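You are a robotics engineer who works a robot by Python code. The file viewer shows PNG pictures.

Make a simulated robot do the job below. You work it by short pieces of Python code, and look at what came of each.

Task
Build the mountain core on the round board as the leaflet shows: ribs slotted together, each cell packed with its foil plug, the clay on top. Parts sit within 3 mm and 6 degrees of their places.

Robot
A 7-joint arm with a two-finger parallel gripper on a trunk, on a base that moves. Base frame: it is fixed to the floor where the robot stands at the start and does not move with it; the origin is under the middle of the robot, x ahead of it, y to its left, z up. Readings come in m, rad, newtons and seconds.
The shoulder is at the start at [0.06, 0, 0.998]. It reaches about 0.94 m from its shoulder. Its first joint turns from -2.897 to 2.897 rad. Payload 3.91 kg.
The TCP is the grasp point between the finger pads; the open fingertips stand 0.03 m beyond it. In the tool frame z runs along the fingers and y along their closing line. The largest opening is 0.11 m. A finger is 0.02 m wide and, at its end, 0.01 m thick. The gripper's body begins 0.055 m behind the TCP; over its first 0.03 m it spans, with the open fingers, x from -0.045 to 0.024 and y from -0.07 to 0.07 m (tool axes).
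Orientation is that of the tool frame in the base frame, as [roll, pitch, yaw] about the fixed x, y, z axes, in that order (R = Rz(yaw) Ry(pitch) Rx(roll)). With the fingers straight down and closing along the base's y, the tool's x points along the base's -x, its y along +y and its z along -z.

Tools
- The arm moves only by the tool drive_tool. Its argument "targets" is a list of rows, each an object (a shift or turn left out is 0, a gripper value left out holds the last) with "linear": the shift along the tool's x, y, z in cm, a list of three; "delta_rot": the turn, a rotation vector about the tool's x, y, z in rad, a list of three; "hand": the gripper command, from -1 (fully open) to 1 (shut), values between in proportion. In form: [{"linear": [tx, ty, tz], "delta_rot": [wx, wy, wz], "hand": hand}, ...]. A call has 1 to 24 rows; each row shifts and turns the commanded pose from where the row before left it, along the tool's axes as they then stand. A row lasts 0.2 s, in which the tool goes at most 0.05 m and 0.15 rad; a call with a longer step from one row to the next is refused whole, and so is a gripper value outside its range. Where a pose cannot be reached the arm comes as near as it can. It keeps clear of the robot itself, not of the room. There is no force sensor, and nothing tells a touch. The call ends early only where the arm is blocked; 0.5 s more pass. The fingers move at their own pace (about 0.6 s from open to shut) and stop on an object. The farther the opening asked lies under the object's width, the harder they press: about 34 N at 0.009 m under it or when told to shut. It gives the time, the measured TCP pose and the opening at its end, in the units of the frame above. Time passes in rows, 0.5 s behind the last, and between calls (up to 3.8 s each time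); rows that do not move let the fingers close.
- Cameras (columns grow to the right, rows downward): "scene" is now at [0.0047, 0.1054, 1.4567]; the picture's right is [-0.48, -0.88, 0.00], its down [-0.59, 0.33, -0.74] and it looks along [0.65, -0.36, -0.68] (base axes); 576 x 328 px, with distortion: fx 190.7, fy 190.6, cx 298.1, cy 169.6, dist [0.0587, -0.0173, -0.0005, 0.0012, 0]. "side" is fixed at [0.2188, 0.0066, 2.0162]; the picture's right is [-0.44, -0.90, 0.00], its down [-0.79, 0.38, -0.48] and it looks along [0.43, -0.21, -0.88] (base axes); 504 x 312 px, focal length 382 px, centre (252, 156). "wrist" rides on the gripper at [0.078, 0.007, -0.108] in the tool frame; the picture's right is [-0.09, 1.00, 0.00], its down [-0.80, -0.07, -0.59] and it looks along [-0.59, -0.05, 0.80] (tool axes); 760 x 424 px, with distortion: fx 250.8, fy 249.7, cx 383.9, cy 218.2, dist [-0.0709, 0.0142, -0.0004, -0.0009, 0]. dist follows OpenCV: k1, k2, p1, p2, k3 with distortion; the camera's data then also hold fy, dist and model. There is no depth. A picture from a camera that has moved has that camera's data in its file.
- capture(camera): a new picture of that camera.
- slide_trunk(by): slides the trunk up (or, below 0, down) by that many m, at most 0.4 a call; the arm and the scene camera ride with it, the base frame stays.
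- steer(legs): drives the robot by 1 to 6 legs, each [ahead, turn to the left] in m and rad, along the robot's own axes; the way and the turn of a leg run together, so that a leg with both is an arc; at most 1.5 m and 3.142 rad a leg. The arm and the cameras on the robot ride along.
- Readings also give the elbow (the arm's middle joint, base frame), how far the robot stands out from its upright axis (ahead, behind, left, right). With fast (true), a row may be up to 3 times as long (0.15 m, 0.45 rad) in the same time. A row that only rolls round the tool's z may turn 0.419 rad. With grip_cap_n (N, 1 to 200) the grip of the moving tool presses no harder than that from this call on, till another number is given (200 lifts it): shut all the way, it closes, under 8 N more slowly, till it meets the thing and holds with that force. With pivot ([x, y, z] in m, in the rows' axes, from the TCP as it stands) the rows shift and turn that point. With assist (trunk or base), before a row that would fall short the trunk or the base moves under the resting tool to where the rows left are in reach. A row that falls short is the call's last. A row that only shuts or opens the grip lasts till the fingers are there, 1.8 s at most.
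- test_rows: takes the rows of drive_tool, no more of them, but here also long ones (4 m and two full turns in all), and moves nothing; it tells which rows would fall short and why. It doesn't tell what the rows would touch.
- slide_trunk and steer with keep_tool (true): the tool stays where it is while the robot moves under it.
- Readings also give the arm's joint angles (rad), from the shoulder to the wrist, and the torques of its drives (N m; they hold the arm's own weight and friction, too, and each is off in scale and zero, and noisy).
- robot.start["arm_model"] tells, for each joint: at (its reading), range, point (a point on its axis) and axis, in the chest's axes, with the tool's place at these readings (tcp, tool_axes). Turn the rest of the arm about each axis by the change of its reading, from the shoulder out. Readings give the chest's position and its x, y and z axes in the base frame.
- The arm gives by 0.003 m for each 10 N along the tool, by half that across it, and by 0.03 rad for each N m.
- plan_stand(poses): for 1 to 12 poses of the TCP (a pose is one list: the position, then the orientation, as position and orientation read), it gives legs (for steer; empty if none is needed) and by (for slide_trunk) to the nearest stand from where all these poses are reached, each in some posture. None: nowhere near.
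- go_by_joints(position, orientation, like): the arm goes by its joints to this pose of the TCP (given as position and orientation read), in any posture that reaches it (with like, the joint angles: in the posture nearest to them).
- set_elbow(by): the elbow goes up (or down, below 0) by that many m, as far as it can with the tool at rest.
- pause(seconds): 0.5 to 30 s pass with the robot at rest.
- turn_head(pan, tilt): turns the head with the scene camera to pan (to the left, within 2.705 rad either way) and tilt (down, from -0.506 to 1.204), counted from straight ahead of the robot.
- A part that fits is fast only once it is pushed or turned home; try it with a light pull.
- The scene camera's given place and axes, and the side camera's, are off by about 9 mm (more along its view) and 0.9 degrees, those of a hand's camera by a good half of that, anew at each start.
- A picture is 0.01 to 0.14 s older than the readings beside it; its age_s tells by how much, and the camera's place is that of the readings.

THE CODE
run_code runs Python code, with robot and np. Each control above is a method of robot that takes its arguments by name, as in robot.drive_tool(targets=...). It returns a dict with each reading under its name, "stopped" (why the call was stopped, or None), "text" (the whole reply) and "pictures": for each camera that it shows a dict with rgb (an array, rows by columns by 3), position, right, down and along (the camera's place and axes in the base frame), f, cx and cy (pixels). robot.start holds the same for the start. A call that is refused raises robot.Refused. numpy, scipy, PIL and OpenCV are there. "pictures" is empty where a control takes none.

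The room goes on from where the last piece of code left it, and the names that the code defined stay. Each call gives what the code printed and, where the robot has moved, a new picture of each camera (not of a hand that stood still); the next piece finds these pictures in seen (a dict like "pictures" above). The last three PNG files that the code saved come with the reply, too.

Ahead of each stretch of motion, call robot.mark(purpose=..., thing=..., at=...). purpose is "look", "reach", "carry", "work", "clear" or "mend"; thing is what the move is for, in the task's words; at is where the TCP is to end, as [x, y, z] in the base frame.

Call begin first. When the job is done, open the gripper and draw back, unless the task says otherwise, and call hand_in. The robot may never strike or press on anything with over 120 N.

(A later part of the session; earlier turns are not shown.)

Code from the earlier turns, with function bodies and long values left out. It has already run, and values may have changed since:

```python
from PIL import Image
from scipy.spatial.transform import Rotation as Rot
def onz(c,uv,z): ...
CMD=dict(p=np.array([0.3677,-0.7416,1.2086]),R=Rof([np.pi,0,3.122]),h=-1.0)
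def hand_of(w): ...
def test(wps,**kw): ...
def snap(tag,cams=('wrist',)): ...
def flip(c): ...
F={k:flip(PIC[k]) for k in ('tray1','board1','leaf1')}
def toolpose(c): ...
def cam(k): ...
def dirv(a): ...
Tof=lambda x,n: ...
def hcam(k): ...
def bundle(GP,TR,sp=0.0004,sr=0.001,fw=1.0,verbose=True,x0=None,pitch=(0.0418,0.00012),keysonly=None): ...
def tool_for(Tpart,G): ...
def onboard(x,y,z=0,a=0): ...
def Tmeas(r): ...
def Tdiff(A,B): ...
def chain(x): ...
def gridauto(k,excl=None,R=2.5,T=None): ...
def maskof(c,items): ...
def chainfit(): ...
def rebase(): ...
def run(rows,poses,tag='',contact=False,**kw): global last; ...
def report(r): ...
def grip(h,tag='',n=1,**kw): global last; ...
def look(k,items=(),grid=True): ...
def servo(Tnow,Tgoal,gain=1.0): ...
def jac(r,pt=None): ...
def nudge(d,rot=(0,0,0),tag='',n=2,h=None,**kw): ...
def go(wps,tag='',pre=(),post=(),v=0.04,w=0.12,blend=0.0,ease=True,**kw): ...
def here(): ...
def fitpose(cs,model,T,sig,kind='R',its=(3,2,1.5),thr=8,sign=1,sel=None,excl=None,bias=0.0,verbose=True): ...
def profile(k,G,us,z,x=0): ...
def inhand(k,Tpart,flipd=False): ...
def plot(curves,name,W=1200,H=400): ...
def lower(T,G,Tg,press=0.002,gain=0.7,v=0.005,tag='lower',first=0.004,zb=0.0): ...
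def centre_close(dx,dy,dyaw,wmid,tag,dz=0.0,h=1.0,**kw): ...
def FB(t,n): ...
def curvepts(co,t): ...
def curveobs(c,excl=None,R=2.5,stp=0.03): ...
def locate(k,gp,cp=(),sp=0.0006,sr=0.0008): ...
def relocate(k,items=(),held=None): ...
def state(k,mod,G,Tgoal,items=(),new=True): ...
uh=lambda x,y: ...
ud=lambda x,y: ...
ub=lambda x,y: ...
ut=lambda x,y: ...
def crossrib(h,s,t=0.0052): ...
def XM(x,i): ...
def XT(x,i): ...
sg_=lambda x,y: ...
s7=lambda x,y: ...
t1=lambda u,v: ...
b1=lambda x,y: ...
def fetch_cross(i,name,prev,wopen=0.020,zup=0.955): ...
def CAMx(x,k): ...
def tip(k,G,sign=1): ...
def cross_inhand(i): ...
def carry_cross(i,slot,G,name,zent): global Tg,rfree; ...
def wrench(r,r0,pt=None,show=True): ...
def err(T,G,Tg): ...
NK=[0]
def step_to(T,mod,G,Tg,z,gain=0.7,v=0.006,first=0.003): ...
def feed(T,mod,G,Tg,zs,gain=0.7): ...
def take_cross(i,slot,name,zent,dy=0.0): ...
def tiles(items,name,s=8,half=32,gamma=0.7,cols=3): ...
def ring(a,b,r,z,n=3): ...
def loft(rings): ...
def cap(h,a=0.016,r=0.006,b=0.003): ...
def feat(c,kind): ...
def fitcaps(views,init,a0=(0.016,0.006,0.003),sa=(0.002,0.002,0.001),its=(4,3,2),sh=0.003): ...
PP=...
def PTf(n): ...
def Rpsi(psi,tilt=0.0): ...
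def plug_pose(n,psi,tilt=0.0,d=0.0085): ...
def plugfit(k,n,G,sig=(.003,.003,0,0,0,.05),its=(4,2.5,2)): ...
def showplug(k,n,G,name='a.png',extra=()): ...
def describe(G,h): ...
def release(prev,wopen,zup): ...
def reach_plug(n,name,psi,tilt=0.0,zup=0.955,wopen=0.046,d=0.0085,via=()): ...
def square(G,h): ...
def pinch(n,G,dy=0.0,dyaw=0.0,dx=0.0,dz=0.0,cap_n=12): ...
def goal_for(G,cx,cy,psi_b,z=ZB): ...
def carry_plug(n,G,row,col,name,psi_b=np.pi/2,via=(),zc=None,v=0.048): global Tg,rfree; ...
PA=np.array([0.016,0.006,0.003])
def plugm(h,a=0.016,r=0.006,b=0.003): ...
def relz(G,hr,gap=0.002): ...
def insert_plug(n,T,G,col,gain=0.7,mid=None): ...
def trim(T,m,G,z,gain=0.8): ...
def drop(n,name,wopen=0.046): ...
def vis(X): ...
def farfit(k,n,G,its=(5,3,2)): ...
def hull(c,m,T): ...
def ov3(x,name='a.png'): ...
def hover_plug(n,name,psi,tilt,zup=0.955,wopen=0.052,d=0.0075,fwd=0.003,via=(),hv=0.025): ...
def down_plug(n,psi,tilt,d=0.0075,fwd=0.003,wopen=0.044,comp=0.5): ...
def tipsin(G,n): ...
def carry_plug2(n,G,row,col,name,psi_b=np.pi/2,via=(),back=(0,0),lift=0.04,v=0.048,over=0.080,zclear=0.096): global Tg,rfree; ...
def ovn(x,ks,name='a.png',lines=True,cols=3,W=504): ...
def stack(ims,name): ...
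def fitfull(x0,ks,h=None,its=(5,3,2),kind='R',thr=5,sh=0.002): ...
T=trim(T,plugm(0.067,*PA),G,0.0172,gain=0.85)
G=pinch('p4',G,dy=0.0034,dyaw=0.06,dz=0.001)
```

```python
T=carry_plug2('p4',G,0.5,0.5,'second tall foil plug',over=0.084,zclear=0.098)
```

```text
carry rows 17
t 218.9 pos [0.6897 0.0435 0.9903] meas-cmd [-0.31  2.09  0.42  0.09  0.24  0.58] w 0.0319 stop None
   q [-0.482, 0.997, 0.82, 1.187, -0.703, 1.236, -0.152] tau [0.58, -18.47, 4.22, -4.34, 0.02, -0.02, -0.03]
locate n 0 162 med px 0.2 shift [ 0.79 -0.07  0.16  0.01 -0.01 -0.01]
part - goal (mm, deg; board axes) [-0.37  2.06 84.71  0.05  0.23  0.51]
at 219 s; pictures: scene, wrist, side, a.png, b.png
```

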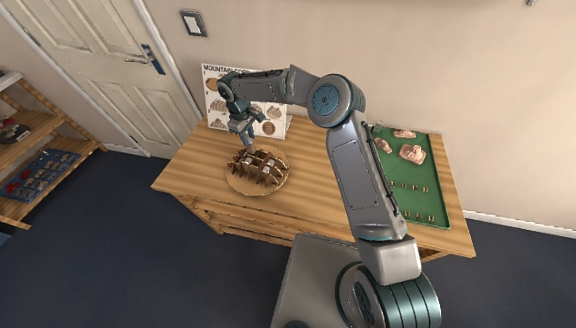

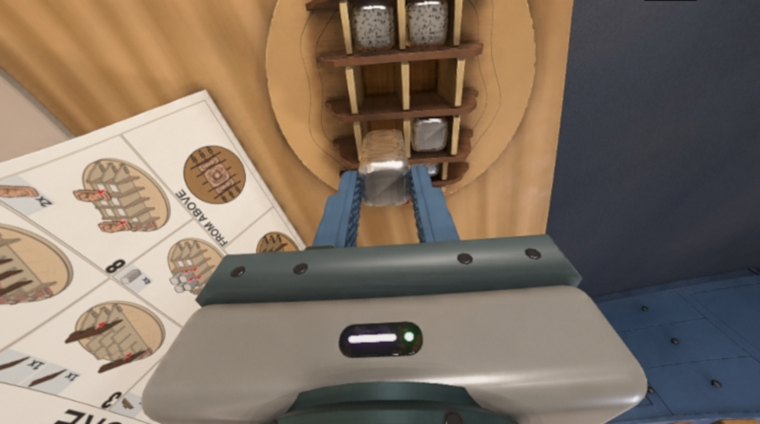

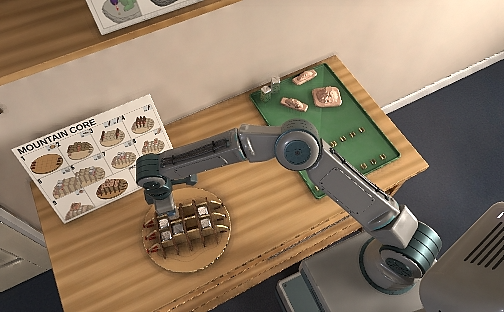

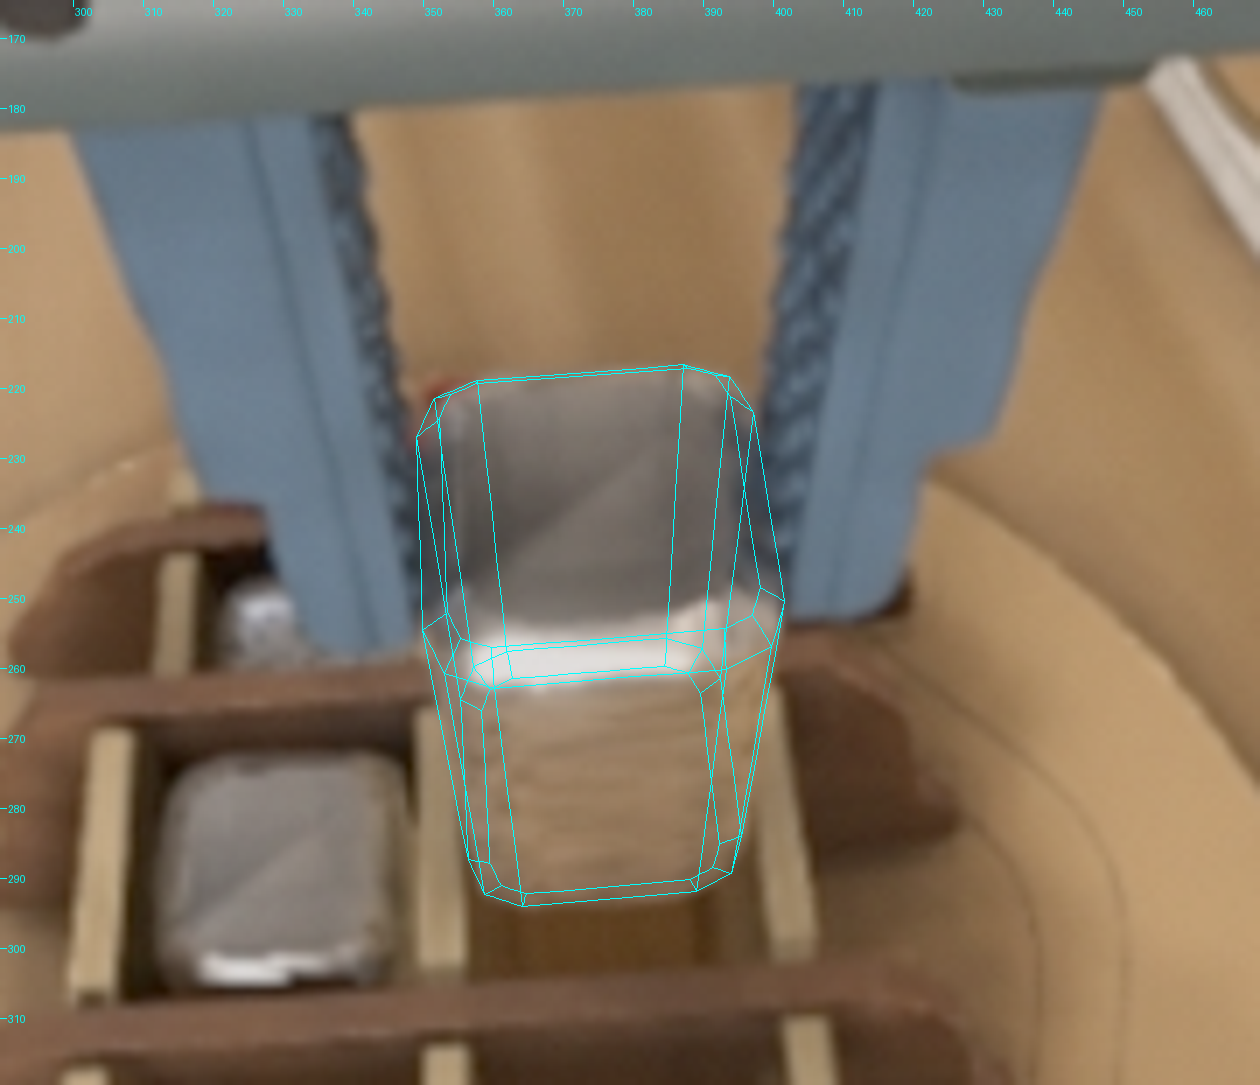

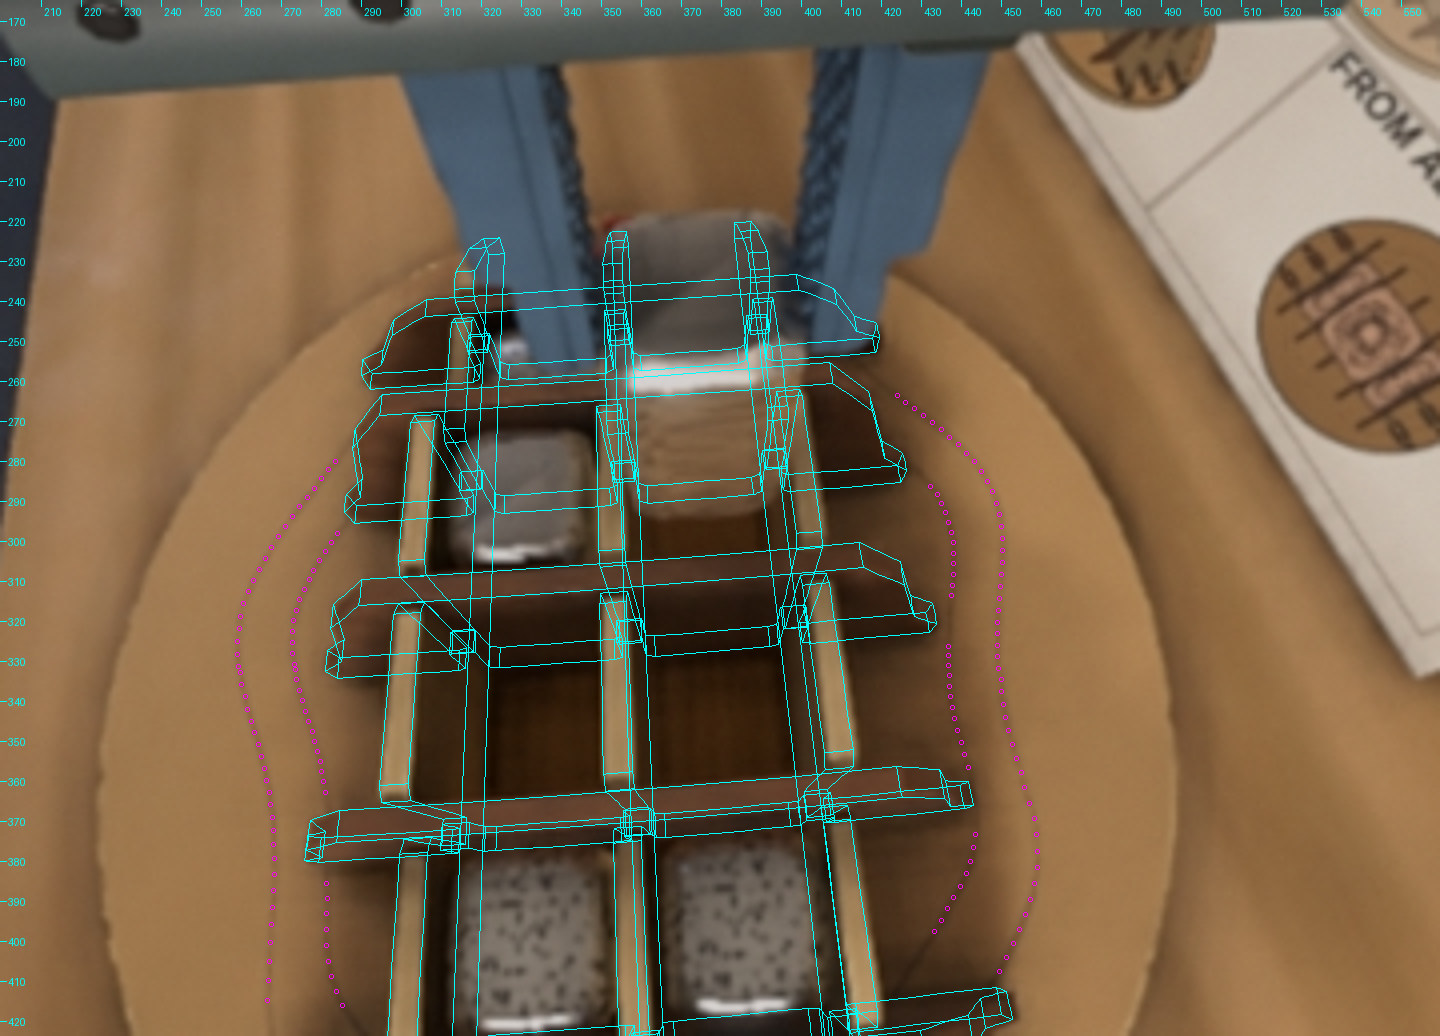

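```python
G[0,3]-=0.0002
T=insert_plug('p4',T,G,0.5,gain=0.85)
```

```text
release height 0.019265669165484972
down rows 7
t 220.8 pos [0.6898 0.0401 0.9247] meas-cmd [ 0.16  0.85  0.72  0.24 -0.17  0.42] w 0.0319 stop None
   q [-0.492, 1.061, 0.763, 1.244, -0.742, 1.108, -0.112] tau [0.14, -18.53, 4.11, -4.83, -0.01, 0.05, -0.04]
locate n 0 142 med px 0.22 shift [-0.17 -0.04 -0.35  0.01  0.01 -0.03]
part - goal (mm, deg; board axes) [ 0.32 -0.47 19.22  0.24 -0.32 -0.02]
force on tool (board axes) [ 0.04 -0.26 -0.4   0.13  0.03 -0.01]
fit n [42] med 0.23 d mm [-0.03  0.02  0.  ] deg [0. 0. 0.] sd [0.28 0.07 0.  ] [0. 0. 0.]
plug top in tool mm [ 1.   0.  21.2] face angle 0.0
at 221 s; pictures: scene, wrist, side, a.png
```

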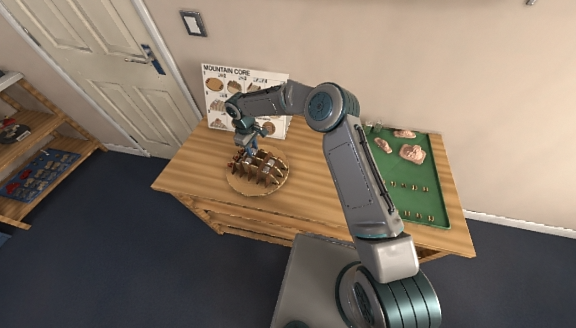

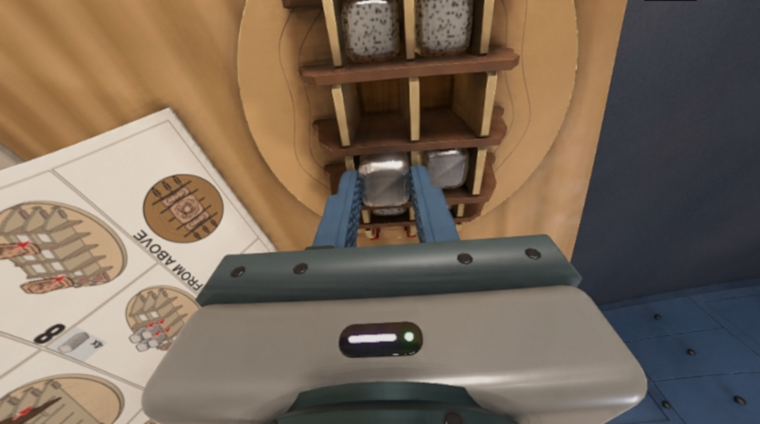

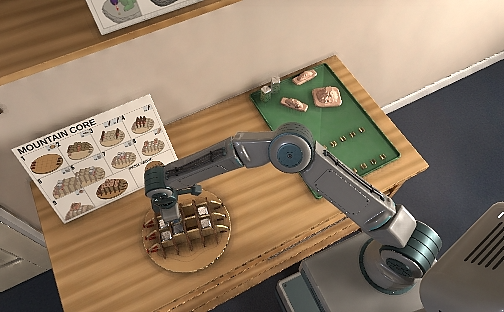

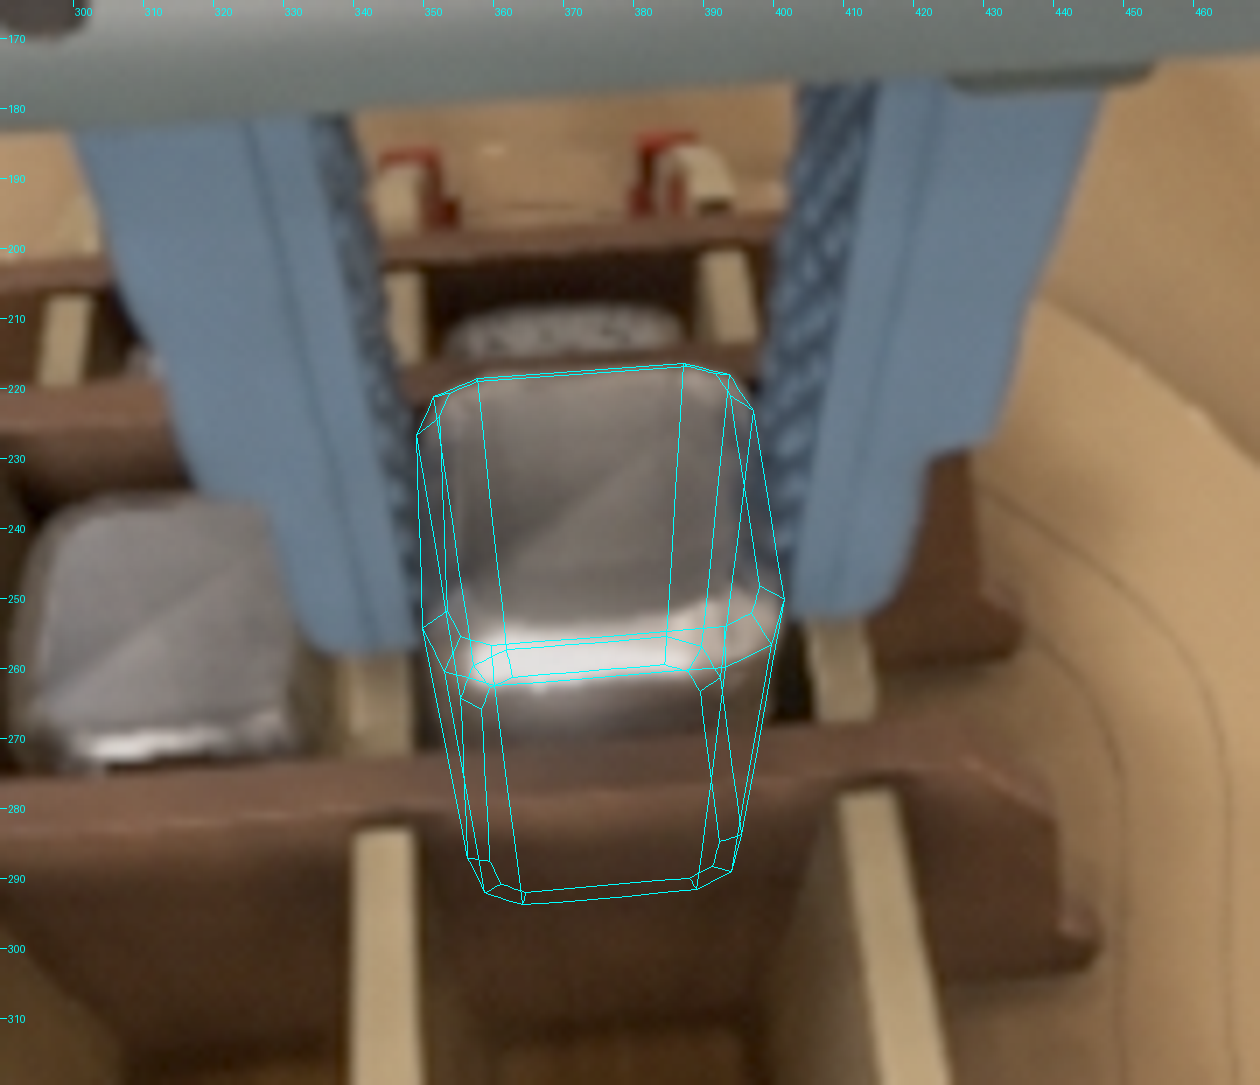

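```python
drop('p4','second tall foil plug');Image.open('a.png').save('c.png')
x2=fitfull(PP['p2'],['dB','dp5','gp5','hp3','dp4','gp4'],its=(3,2),sh=0.0005)
x1=fitfull(PP['p1'],['dB','dp5','gp5','dp4','gp4'],its=(3,2),sh=0.0005)
stack([ovn(x1,['dp4','gp4','gp5'],None),ovn(x2,['dp4','gp4','hp3'],None)],'b.png')
c=cam('gp4');print('table back edge',[np.round(onz(c,(759-u,423-v),0.795),3) for u,v in[(119,0),(243,250)]])
pg,Rg=plug_pose('p1',x1[2],np.radians(12));p0=here()
test([([p0[0],p0[1],0.955],None,None),([pg[0]-0.03,pg[1],0.955],Rg,None),(pg,Rg,None),(pg+[-0.01,0,0.11],Rg,None)],v=0.12,w=0.4)
```

```text
t 221.4 pos [0.6904 0.0412 0.925 ] meas-cmd [ 0.86  1.26  1.24  0.19 -0.18  0.37] w 0.046 stop None
   q [-0.492, 1.061, 0.763, 1.241, -0.742, 1.112, -0.112] tau [0.21, -18.87, 4.19, -4.24, -0.02, 0.03, 0.01]
locate n 0 141 med px 0.22 shift [-0.69 -0.57 -0.24  0.    0.01 -0.01]
[ 1.0429 -0.4967 -0.3175  0.0667] -18.2 [115, 136, 136, 104, 182, 134] med 0.56
[ 1.0186 -0.4418  0.2028  0.0667] 11.6 [73, 66, 65, 123, 120] med 0.47
table back edge [array([ 1.098, -0.56 ,  0.795]), array([ 1.097, -0.324,  0.795])]
8 every row is in reach
at 221 s; pictures: scene, wrist, side, a.png, c.png, b.png
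```

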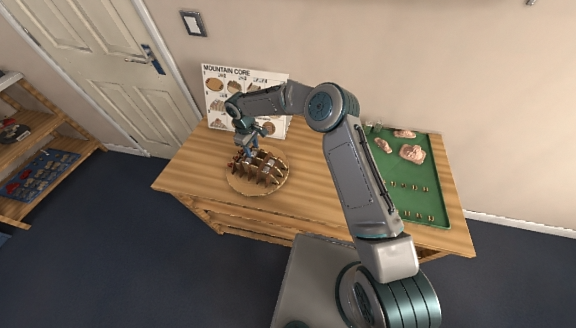

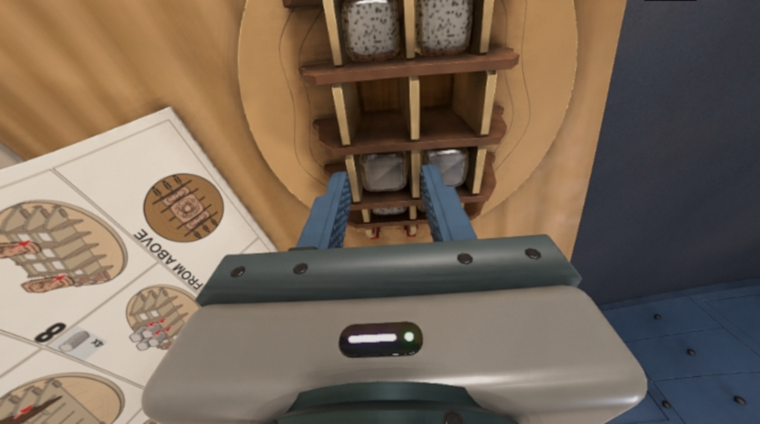

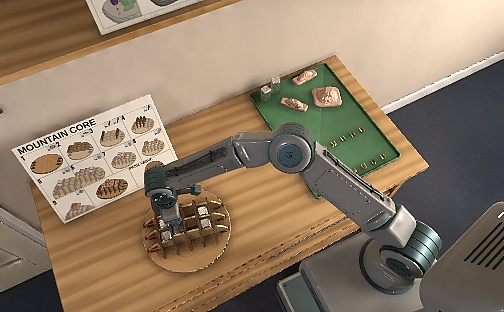

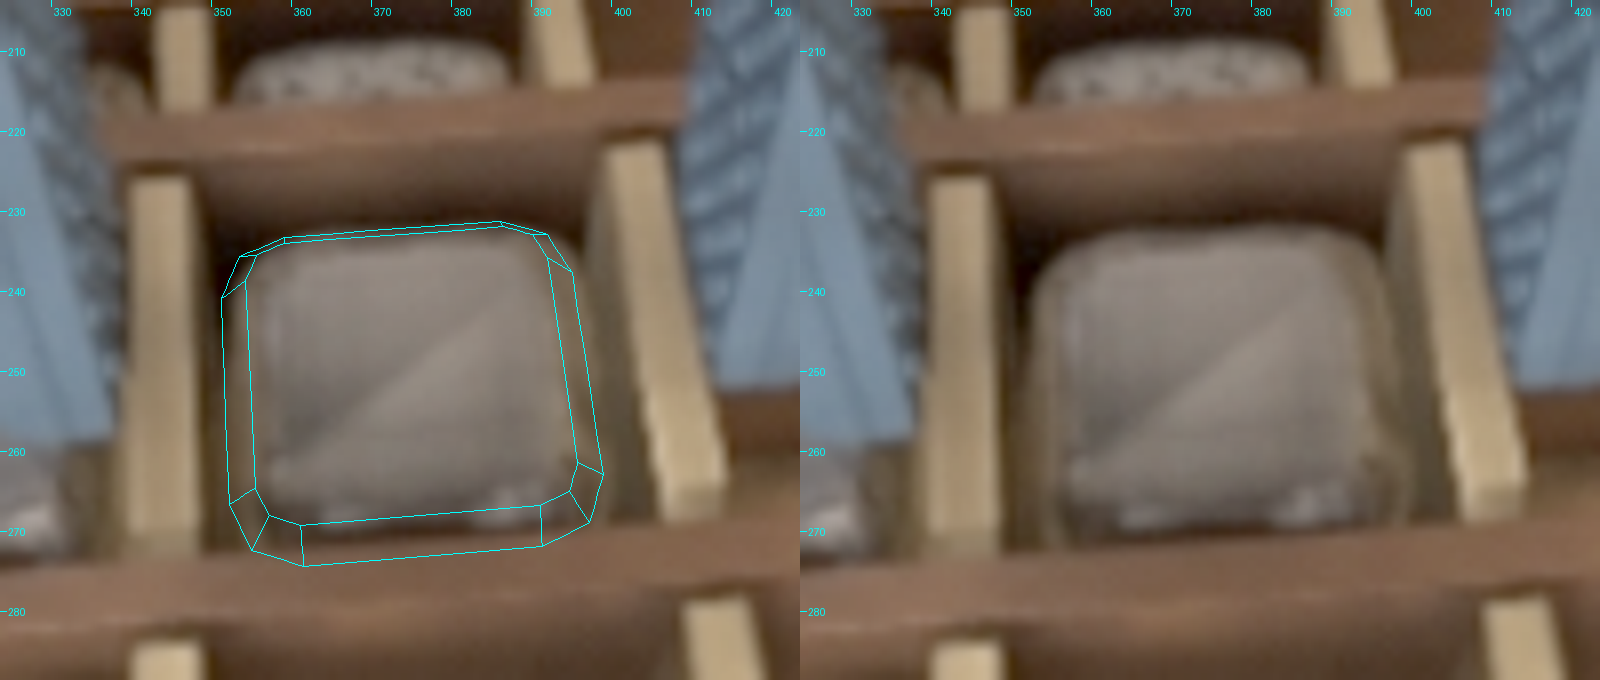

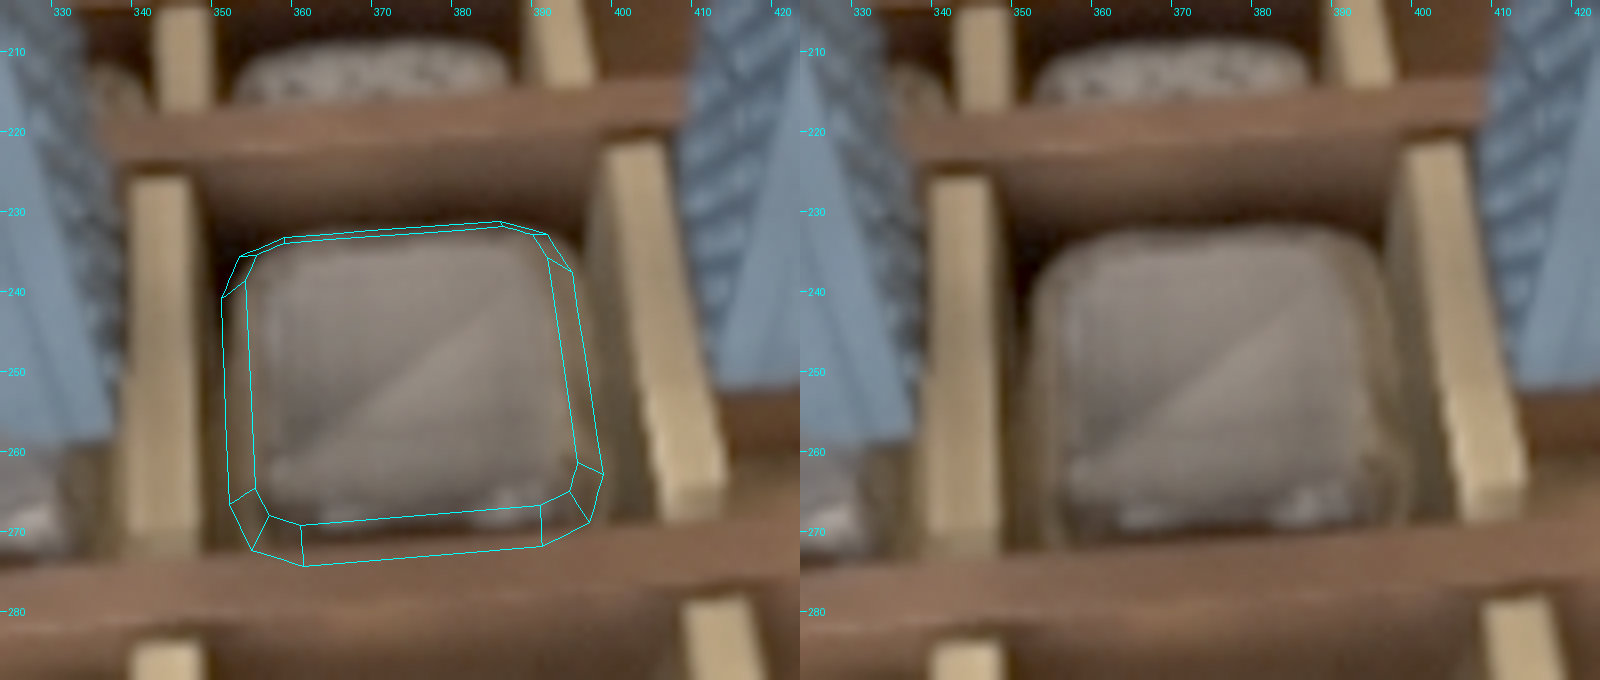

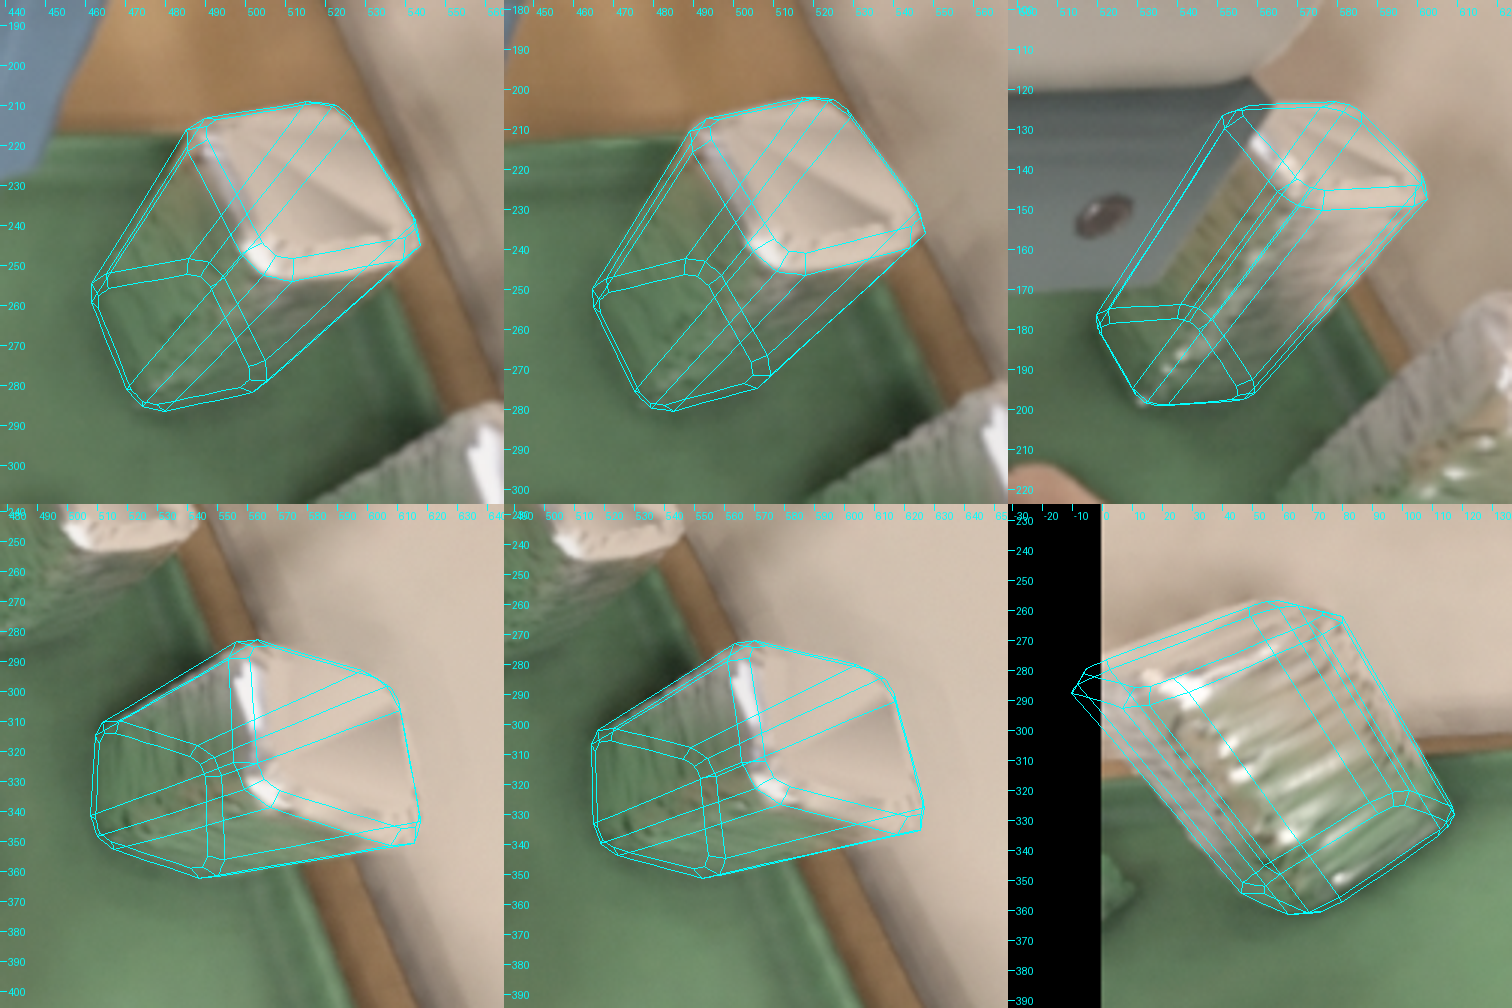

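```python
PP['p1']=np.r_[x1[:3],0.067];PP['p2']=np.r_[x2[:3],0.067]
G=reach_plug('p1','third tall foil plug',PP['p1'][2],tilt=np.radians(12),wopen=0.046);tipsin(G,'p1')
```

```text
to p1 rows 17
t 225.2 pos [ 1.015  -0.4417  0.8923] meas-cmd [ 2.37  1.   -0.7   0.05 -0.04  0.12] w 0.046 stop None
   q [0.192, 1.218, 0.539, 0.855, -0.552, 0.969, 0.017] tau [0.3, -21.17, 2.81, -5.43, -0.02, -0.21, 0.03]
fit n [51] med 0.35 d mm [ 0.17 -0.32  0.  ] deg [ 0.    0.   -2.92] sd [0.12 0.09 0.  ] [0.   0.   0.78]
plug top in tool mm [ 0.6 -1.2 21. ] face angle -3.0
tip corners from plug top centre (mm) [[-7.3, 0.8, -10.7], [12.2, 1.9, -6.5]]
at 225 s; pictures: scene, wrist, side, a.png
```

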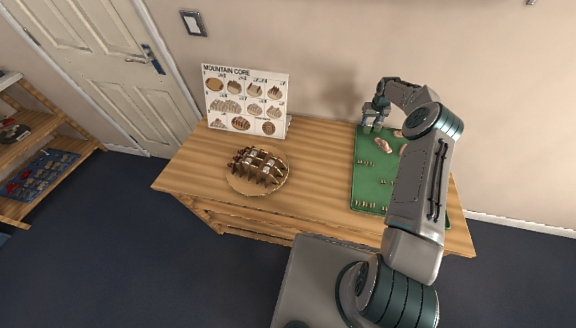

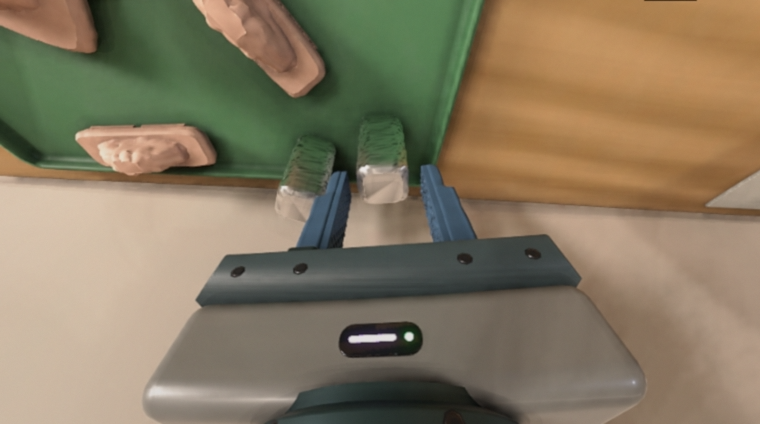

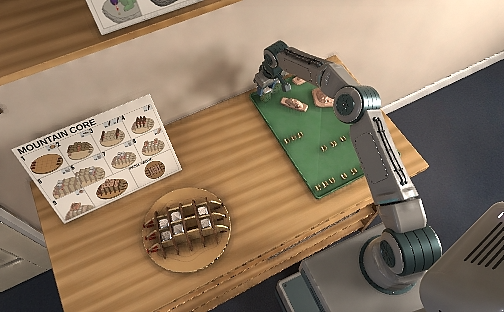

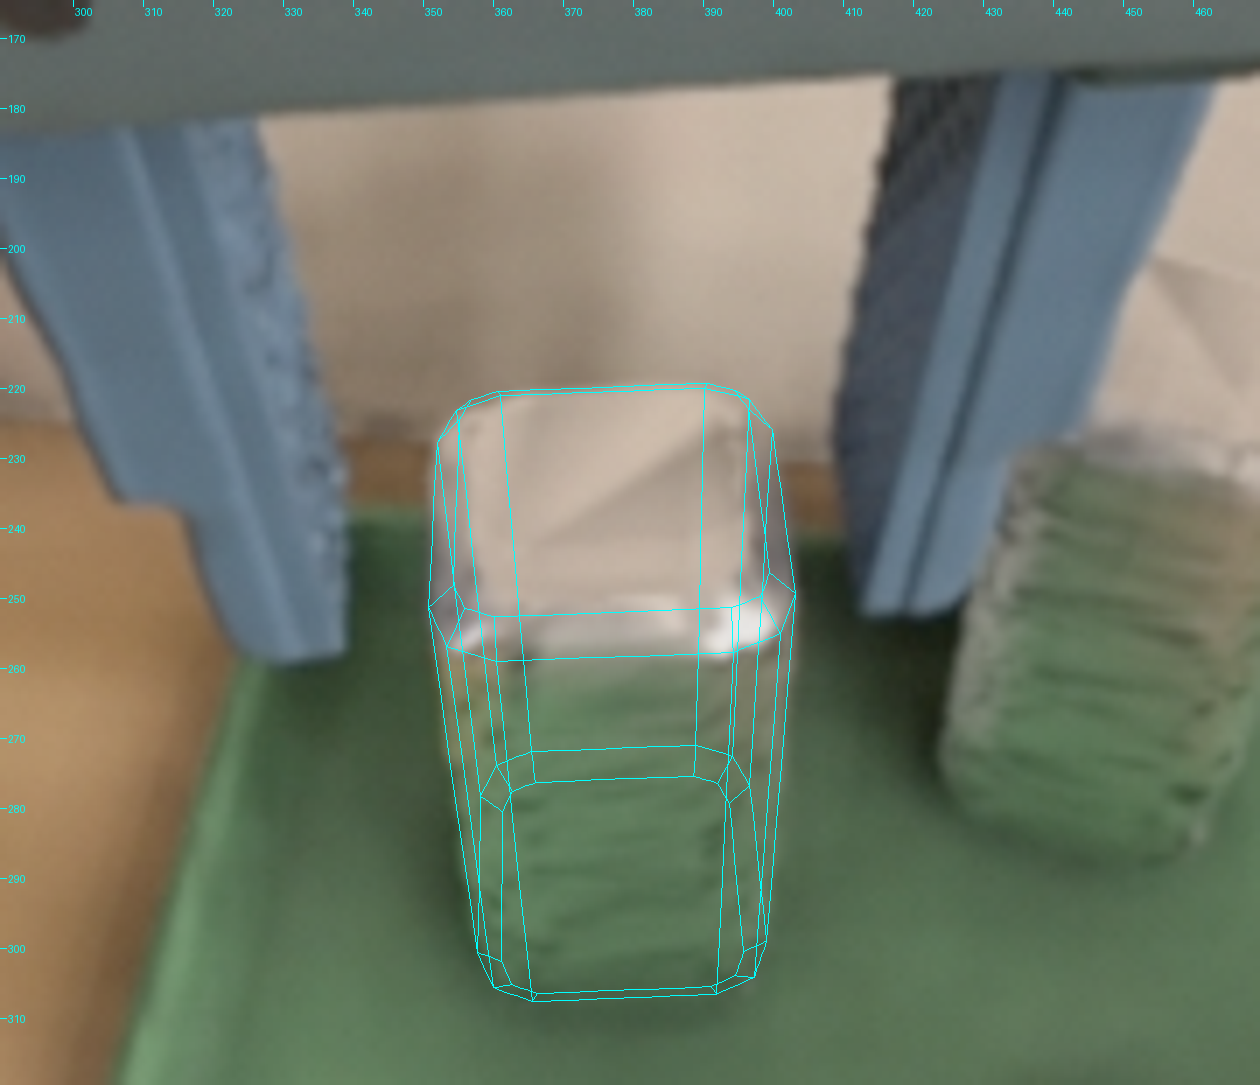

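```python
def pinch2(n,G,dy=0.0,dyaw=0.0,dz=0.0,cap_n=12):
    """dyaw about the vertical (to the left), dy along the closing line"""
    Tw=toolpose(F['d'+n])@G;rebase();R=CMD['R'];tip=CMD['p']+R[:,2]*0.025+R[:,1]*dy-[0,0,dz];Rn=Rot.from_euler('z',dyaw).as_matrix()@R;p=tip-Rn[:,2]*0.025
    go([(p,Rn,hand_of(0.041))],'pinch',v=max(np.linalg.norm(p-CMD['p']),1e-4)/2*1.001,ease=False,post=(1.0,),grip_cap_n=cap_n)
    k='g'+n;F[k]=flip(snap(k));G=square(np.linalg.inv(toolpose(F[k]))@Tw,PP[n][3]);describe(G,PP[n][3]);tipsin(G,n);showplug(k,n,G);return G
G=pinch2('p1',G,dy=-0.001,dyaw=-0.04)
```

```text
pinch rows 3
t 227.5 pos [ 1.0137 -0.4428  0.8928] meas-cmd [ 1.31  1.27 -0.26  0.15 -0.11  0.38] w 0.032 stop None
   q [0.187, 1.215, 0.529, 0.857, -0.546, 0.967, 0.052] tau [0.01, -20.42, 2.72, -5.43, 0.02, -0.14, 0.01]
plug top in tool mm [ 0.1  0.  21. ] face angle 0.0
tip corners from plug top centre (mm) [[-7.8, 0.0, -10.8], [11.7, 0.0, -6.6]]
at 227 s; pictures: scene, wrist, side, a.png
```

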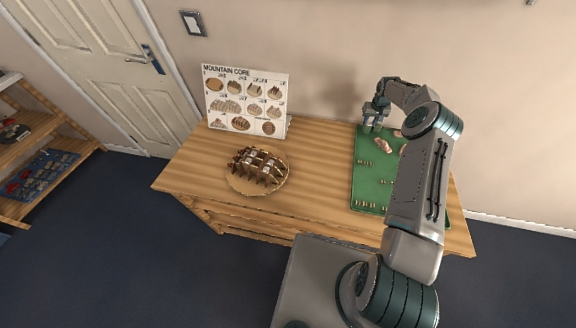

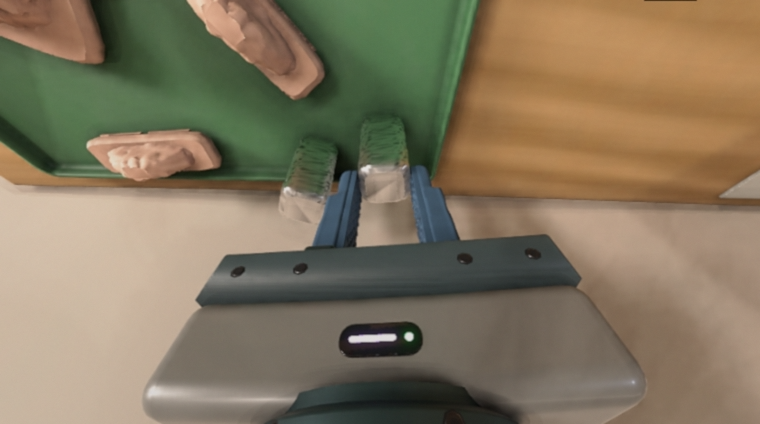

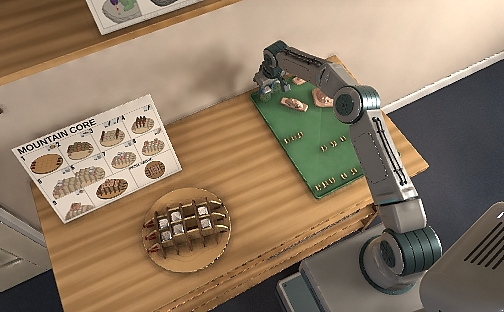

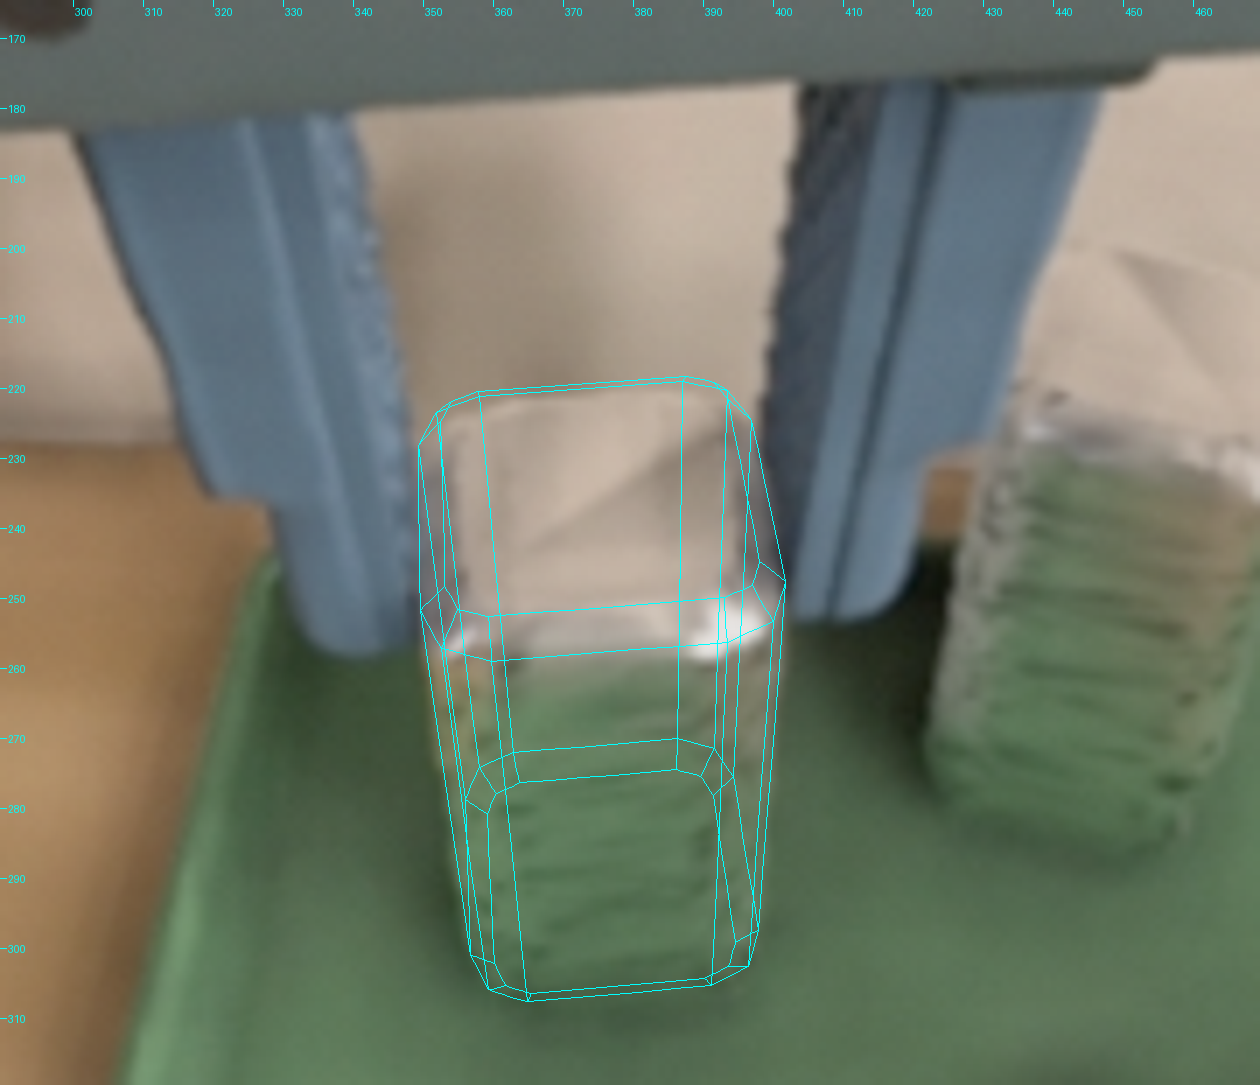

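```python
G[0,3]+=0.0005
T=carry_plug2('p1',G,0.5,-0.5,'third tall foil plug',psi_b=0.0,back=(-0.03,0.03),over=0.084,zclear=0.098)
```

```text
carry rows 16
t 231.1 pos [ 0.6801 -0.0002  0.9889] meas-cmd [ 1.68 -0.73  0.51  0.26  0.03  0.09] w 0.032 stop None
   q [-0.641, 0.735, 0.422, 1.504, -0.592, 0.93, 1.452] tau [0.59, -16.52, 1.95, -5.08, -0.16, -0.06, -0.02]
locate n 0 22 med px 0.18 shift [-0.33 -0.75  0.02 -0.01  0.01 -0.01]
part - goal (mm, deg; board axes) [ 1.27 -0.99 84.64  0.2   0.07  0.06]
at 231 s; pictures: scene, wrist, side, a.png, b.png
```

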